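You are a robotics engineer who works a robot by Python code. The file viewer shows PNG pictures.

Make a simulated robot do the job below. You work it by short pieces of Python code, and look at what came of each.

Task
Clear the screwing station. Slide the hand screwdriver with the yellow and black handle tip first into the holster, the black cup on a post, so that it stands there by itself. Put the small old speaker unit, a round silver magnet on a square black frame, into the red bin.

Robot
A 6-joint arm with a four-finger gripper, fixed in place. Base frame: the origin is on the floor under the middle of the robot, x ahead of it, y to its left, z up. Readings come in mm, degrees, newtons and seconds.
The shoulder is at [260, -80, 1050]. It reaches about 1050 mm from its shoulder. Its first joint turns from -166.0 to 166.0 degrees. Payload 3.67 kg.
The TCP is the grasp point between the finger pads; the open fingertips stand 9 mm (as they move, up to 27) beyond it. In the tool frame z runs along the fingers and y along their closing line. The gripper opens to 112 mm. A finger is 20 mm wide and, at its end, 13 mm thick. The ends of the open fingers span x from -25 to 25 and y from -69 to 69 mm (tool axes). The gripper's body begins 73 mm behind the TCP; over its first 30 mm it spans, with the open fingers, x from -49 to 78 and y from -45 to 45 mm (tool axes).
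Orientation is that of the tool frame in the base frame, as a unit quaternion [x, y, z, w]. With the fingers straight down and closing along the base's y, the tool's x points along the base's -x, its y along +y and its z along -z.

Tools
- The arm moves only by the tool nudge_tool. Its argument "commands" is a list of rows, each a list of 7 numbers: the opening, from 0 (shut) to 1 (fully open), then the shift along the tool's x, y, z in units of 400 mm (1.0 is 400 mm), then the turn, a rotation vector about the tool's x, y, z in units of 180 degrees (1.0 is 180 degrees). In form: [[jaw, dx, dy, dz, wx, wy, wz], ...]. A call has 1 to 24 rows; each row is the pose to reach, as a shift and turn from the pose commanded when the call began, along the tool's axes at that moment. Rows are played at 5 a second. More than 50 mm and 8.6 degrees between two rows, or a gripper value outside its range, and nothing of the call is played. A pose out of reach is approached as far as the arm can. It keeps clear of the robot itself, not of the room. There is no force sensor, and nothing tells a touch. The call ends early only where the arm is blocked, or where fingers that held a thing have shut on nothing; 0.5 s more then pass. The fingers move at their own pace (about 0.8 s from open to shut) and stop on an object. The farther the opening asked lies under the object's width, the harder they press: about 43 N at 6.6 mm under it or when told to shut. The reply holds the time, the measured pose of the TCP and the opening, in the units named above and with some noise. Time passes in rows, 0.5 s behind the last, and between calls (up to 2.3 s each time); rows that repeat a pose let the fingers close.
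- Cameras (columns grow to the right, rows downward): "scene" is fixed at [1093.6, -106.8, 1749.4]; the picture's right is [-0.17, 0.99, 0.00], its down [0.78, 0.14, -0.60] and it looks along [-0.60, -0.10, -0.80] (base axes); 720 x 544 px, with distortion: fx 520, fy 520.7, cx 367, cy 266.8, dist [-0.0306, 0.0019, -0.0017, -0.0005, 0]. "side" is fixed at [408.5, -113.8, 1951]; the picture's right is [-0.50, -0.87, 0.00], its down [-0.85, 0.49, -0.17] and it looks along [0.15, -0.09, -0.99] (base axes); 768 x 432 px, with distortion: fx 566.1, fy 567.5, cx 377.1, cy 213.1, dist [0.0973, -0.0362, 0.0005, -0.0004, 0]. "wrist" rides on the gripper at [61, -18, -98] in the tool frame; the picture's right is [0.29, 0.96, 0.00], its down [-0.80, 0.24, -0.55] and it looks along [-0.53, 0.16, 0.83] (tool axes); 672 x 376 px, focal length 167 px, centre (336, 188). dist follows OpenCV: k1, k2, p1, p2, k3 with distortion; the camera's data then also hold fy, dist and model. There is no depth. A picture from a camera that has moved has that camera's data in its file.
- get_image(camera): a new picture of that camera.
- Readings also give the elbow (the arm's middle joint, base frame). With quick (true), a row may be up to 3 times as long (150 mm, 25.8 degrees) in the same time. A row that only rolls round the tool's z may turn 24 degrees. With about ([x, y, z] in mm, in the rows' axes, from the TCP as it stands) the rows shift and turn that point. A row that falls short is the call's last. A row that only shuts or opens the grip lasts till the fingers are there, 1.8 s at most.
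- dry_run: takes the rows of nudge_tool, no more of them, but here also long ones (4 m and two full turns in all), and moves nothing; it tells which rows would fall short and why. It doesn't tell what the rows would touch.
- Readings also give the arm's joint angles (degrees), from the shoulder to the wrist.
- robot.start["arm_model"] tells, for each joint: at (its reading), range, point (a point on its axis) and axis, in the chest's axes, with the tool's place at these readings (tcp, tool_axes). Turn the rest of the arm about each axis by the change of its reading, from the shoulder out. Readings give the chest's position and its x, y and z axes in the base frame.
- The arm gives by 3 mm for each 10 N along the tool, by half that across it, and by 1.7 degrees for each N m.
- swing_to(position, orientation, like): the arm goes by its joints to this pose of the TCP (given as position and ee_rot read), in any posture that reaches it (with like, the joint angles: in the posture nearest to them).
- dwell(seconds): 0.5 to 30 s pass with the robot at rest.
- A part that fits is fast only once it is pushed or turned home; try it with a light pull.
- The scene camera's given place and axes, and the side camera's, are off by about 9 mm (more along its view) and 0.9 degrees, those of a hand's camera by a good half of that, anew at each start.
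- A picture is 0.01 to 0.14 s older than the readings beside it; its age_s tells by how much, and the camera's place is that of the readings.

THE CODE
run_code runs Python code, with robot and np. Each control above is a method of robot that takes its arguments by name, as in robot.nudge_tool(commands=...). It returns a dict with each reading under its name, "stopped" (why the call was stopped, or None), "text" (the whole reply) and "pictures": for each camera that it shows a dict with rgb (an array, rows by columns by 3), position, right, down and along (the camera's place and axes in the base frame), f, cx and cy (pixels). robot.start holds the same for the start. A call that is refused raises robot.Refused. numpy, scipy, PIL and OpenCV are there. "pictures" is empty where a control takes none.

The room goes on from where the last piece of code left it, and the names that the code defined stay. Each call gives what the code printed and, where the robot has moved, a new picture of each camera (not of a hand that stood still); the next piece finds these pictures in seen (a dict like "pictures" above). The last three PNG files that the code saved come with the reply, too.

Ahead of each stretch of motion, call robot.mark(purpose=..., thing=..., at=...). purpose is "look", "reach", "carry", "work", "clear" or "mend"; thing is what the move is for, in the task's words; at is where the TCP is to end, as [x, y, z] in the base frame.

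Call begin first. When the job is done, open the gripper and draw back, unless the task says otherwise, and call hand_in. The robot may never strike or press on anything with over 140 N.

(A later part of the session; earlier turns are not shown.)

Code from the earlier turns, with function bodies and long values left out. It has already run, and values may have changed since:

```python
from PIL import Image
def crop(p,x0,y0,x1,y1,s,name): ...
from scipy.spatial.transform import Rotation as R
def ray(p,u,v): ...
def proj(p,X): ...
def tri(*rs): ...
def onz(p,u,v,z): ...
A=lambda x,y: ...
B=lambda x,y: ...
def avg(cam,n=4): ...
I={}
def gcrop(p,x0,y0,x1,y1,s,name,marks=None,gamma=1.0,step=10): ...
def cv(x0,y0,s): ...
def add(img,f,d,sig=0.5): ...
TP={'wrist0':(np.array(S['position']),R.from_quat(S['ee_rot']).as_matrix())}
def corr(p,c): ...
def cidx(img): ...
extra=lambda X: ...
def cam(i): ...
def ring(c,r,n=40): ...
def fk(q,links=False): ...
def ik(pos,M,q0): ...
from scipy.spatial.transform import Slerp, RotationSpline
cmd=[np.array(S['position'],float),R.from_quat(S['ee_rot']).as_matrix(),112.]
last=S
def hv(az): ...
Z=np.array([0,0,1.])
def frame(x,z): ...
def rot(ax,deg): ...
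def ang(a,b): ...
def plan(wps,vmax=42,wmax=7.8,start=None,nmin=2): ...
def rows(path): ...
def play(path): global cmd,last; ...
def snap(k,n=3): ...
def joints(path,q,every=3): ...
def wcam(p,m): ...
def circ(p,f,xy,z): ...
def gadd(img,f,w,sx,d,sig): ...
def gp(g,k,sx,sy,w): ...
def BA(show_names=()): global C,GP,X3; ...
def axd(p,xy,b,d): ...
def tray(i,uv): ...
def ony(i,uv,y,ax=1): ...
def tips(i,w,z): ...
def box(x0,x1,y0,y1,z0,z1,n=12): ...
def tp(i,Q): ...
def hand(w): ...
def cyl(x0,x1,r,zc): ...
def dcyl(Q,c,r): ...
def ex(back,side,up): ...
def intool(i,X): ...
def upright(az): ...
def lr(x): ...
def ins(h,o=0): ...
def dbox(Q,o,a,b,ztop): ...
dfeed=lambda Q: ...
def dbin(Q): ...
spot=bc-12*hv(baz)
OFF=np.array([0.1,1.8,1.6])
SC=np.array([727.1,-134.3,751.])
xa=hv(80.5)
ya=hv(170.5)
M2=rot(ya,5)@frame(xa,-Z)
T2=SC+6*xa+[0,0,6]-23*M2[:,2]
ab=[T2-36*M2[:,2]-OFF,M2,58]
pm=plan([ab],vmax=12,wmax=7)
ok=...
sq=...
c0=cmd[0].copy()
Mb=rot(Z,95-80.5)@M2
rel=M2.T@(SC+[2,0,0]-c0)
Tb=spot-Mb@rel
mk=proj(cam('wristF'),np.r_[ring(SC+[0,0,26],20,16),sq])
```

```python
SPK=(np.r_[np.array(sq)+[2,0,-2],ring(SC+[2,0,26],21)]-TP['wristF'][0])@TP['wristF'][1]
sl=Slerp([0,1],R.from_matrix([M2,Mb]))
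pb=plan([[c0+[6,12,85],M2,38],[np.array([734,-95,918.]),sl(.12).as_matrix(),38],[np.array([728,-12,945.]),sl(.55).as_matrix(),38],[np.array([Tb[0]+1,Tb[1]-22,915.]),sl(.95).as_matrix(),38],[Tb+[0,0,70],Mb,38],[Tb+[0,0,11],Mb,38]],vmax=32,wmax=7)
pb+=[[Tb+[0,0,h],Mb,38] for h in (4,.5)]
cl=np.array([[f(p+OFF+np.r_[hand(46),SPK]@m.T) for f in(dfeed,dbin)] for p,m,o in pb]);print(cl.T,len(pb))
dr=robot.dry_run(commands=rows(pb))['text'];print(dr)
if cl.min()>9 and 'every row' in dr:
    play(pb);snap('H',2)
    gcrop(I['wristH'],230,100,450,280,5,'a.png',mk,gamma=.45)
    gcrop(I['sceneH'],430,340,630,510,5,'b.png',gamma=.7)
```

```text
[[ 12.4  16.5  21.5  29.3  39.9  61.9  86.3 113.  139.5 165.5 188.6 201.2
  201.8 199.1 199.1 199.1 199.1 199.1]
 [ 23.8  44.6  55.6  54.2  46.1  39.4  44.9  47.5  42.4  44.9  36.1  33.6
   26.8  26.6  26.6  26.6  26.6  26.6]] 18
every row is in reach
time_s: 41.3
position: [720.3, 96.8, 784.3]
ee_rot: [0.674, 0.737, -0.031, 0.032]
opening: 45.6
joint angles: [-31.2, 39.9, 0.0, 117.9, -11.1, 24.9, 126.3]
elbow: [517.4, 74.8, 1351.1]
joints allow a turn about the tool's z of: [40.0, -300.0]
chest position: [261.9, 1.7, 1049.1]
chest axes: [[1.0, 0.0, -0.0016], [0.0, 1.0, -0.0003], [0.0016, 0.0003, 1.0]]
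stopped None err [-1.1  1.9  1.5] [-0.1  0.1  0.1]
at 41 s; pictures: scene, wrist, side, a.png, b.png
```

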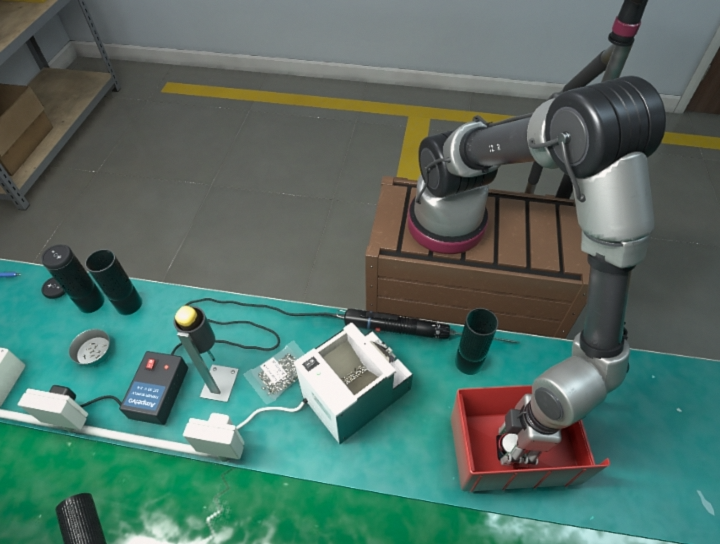

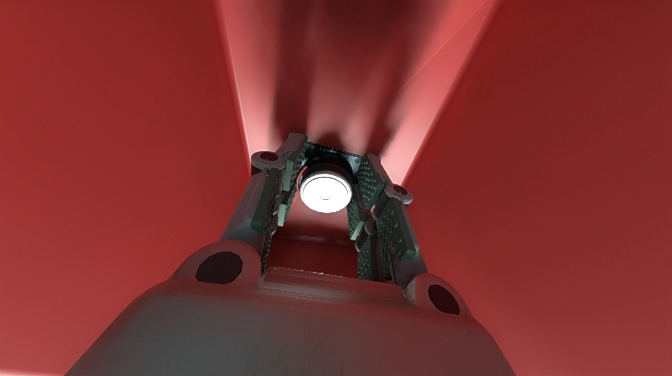

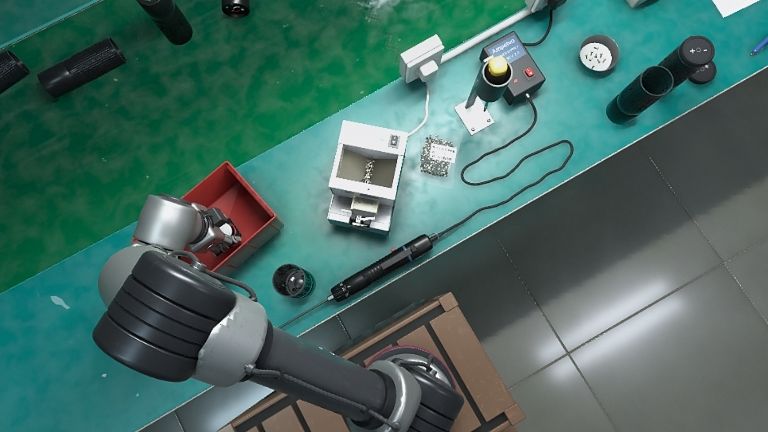

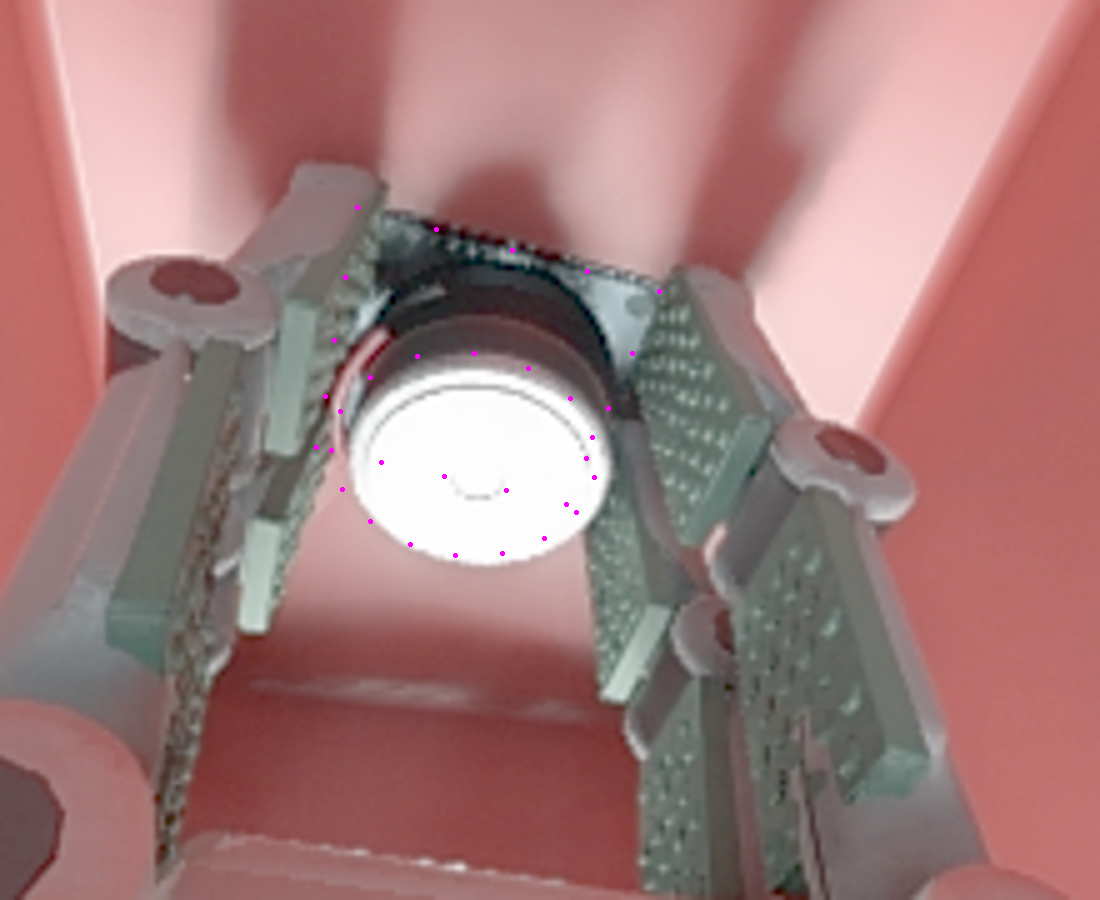

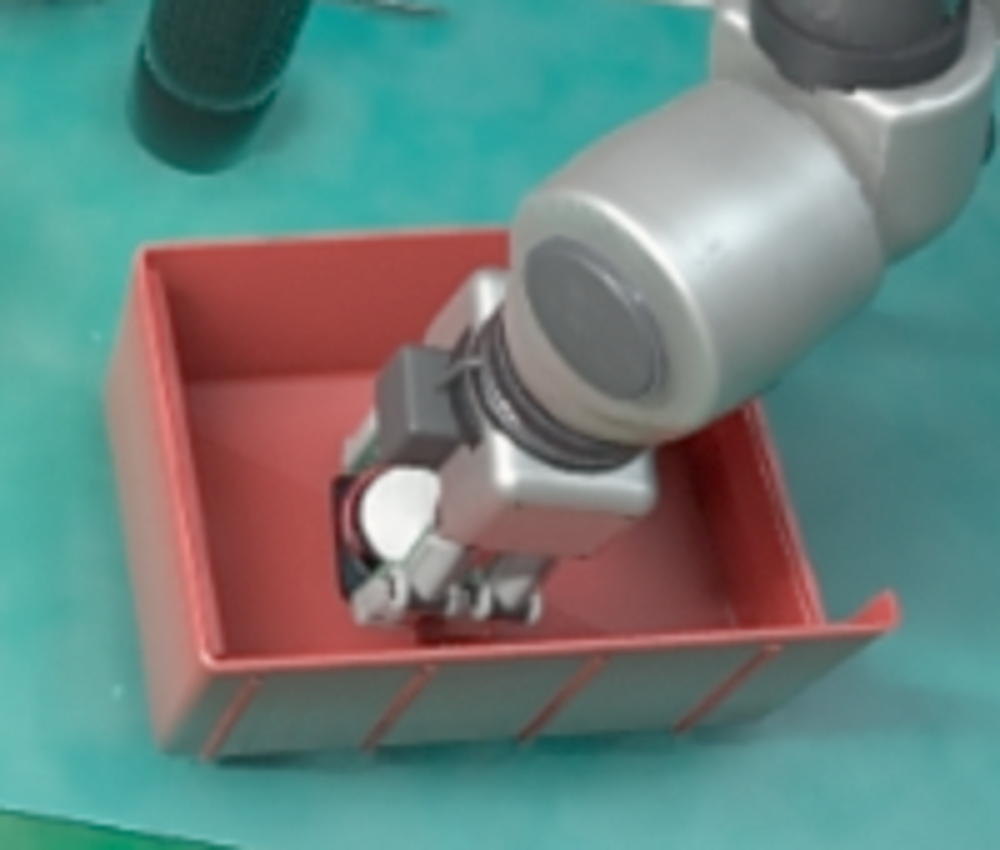

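```python
end=cmd[0]+[-12,0,235]
robot.mark(purpose='clear',thing='small old speaker unit in the red bin',at=[float(k) for k in end])
play([[cmd[0],cmd[1],62]])
if last['opening']>57:
    play(plan([[cmd[0]+[0,0,130],cmd[1],62],[end,cmd[1],112]],vmax=36))
snap('J',3)
def pair(c,x0,y0,x1,y1,s,name):
    a=np.hstack([I[c+k]['rgb'][y0:y1,x0:x1] for k in '0J']);Image.fromarray(a).resize((a.shape[1]*s,a.shape[0]*s),Image.BICUBIC).save(name)
pair('scene',30,230,290,440,3,'a.png')
df=np.abs(I['scene0']['rgb'].astype(int)-I['sceneJ']['rgb']).max(2)[220:]
Image.fromarray(np.clip(df*3,0,255).astype(np.uint8)).resize((1440,648)).save('b.png')
gcrop(I['wristJ'],240,40,440,220,4,'c.png')
```

```text
time_s: 42.0
position: [720.6, 97.0, 784.7]
ee_rot: [0.675, 0.737, -0.031, 0.033]
opening: 62.6
joint angles: [-31.2, 39.8, 0.0, 118.0, -11.3, 24.7, 126.5]
elbow: [517.4, 74.8, 1351.1]
joints allow a turn about the tool's z of: [40.0, -300.0]
chest position: [261.9, 1.6, 1049.1]
chest axes: [[1.0, 0.0, -0.0016], [0.0, 1.0, -0.0003], [0.0016, 0.0003, 1.0]]
stopped None err [-0.8  2.1  1.9] [-0.2  0.   0. ]
time_s: 44.2
position: [708.3, 96.1, 1018.8]
ee_rot: [0.674, 0.738, -0.029, 0.032]
opening: 112.1
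joint angles: [-32.0, 16.0, 0.0, 111.3, -5.5, 55.1, 120.0]
elbow: [390.4, 0.9, 1448.8]
joints allow a turn about the tool's z of: [50.0, -290.0]
chest position: [261.7, 1.5, 1049.2]
chest axes: [[1.0, 0.0, -0.0015], [0.0, 1.0, -0.0002], [0.0015, 0.0002, 1.0]]
stopped None err [-1.1  1.2  1. ] [ 0.1 -0.   0.2]
at 44 s; pictures: scene, wrist, side, a.png, b.png, c.png
```

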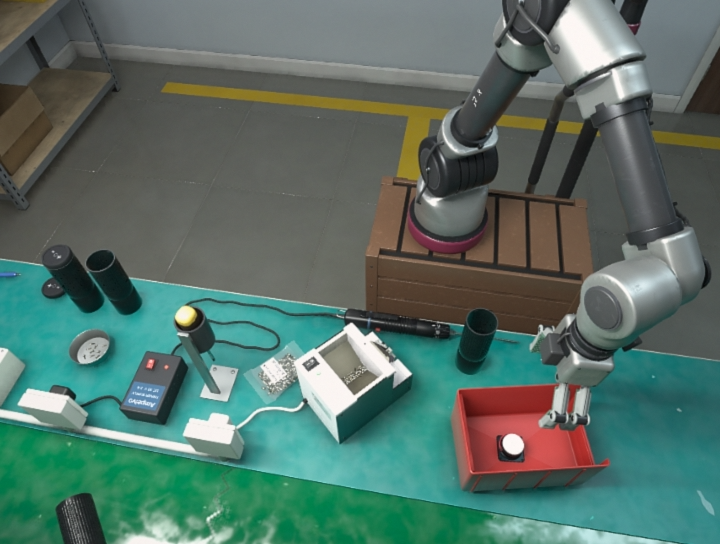

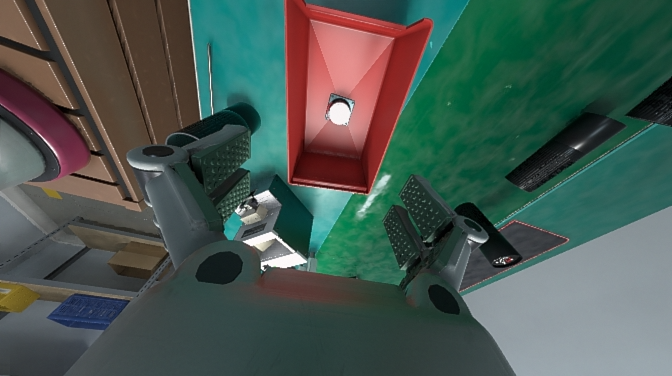

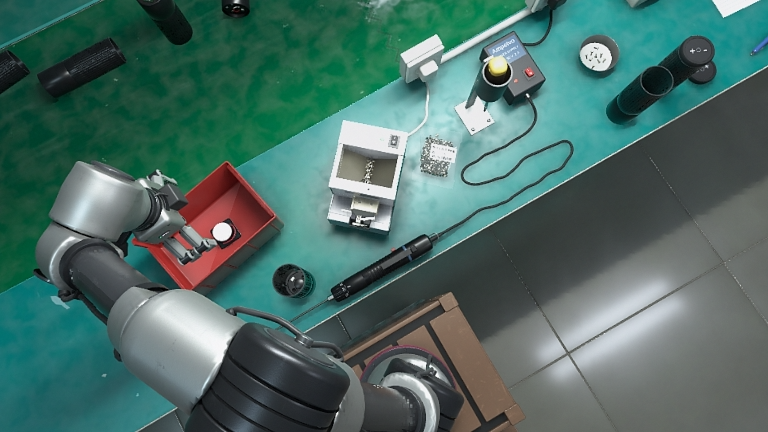

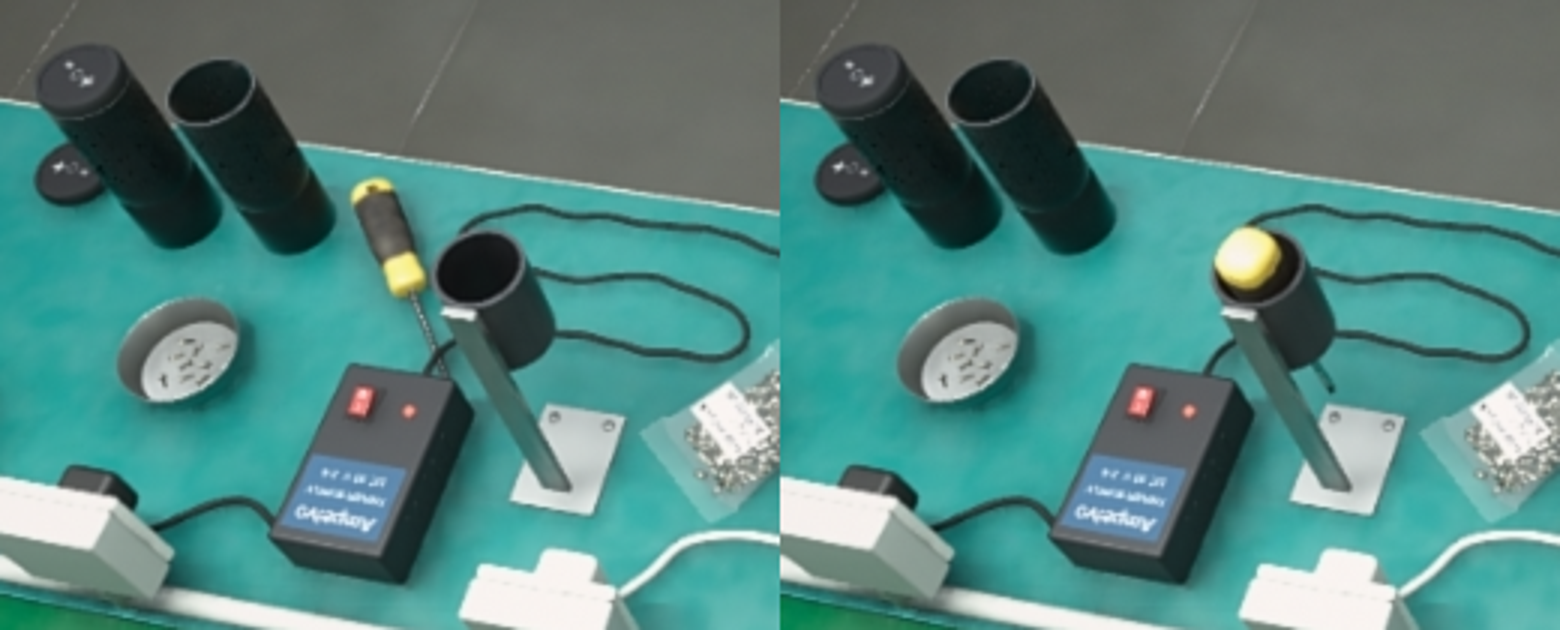

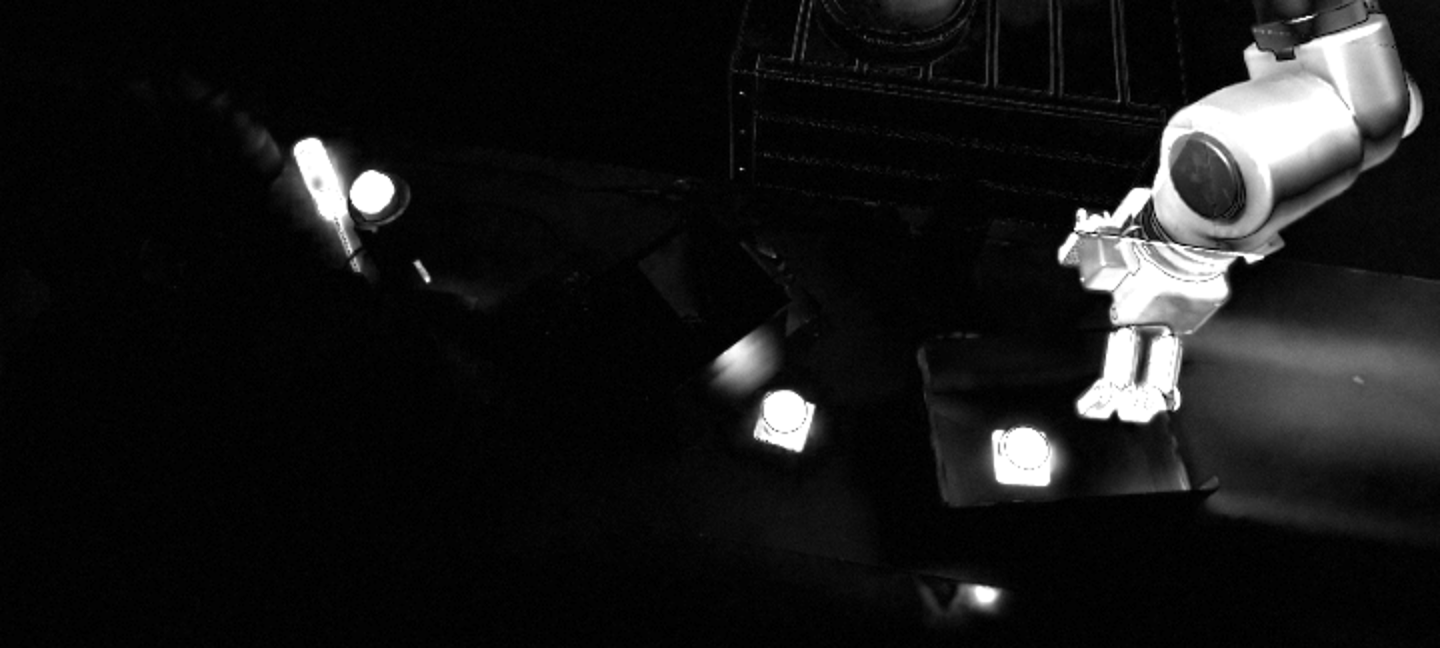

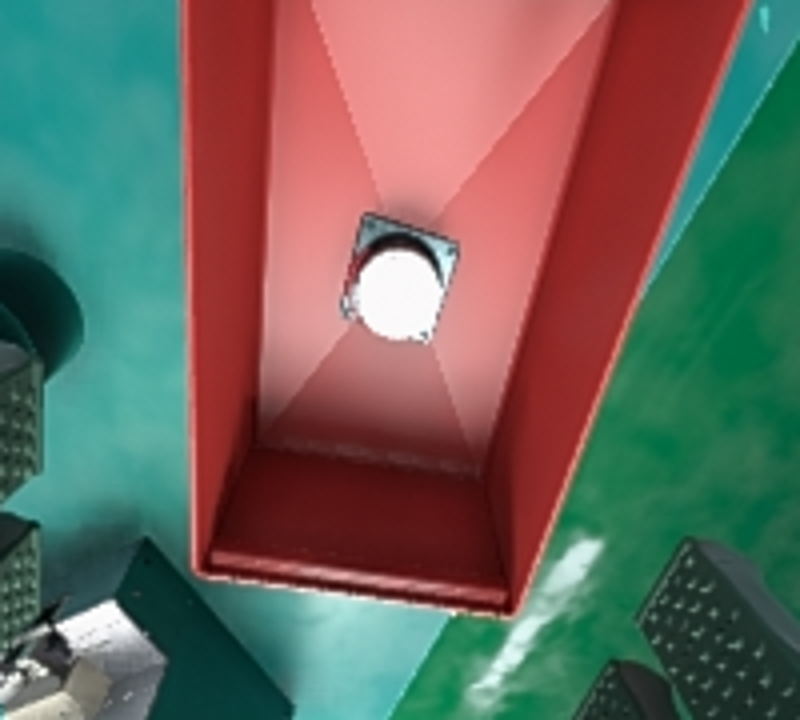

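Request:
hand_in()

```text
Handed in.
```

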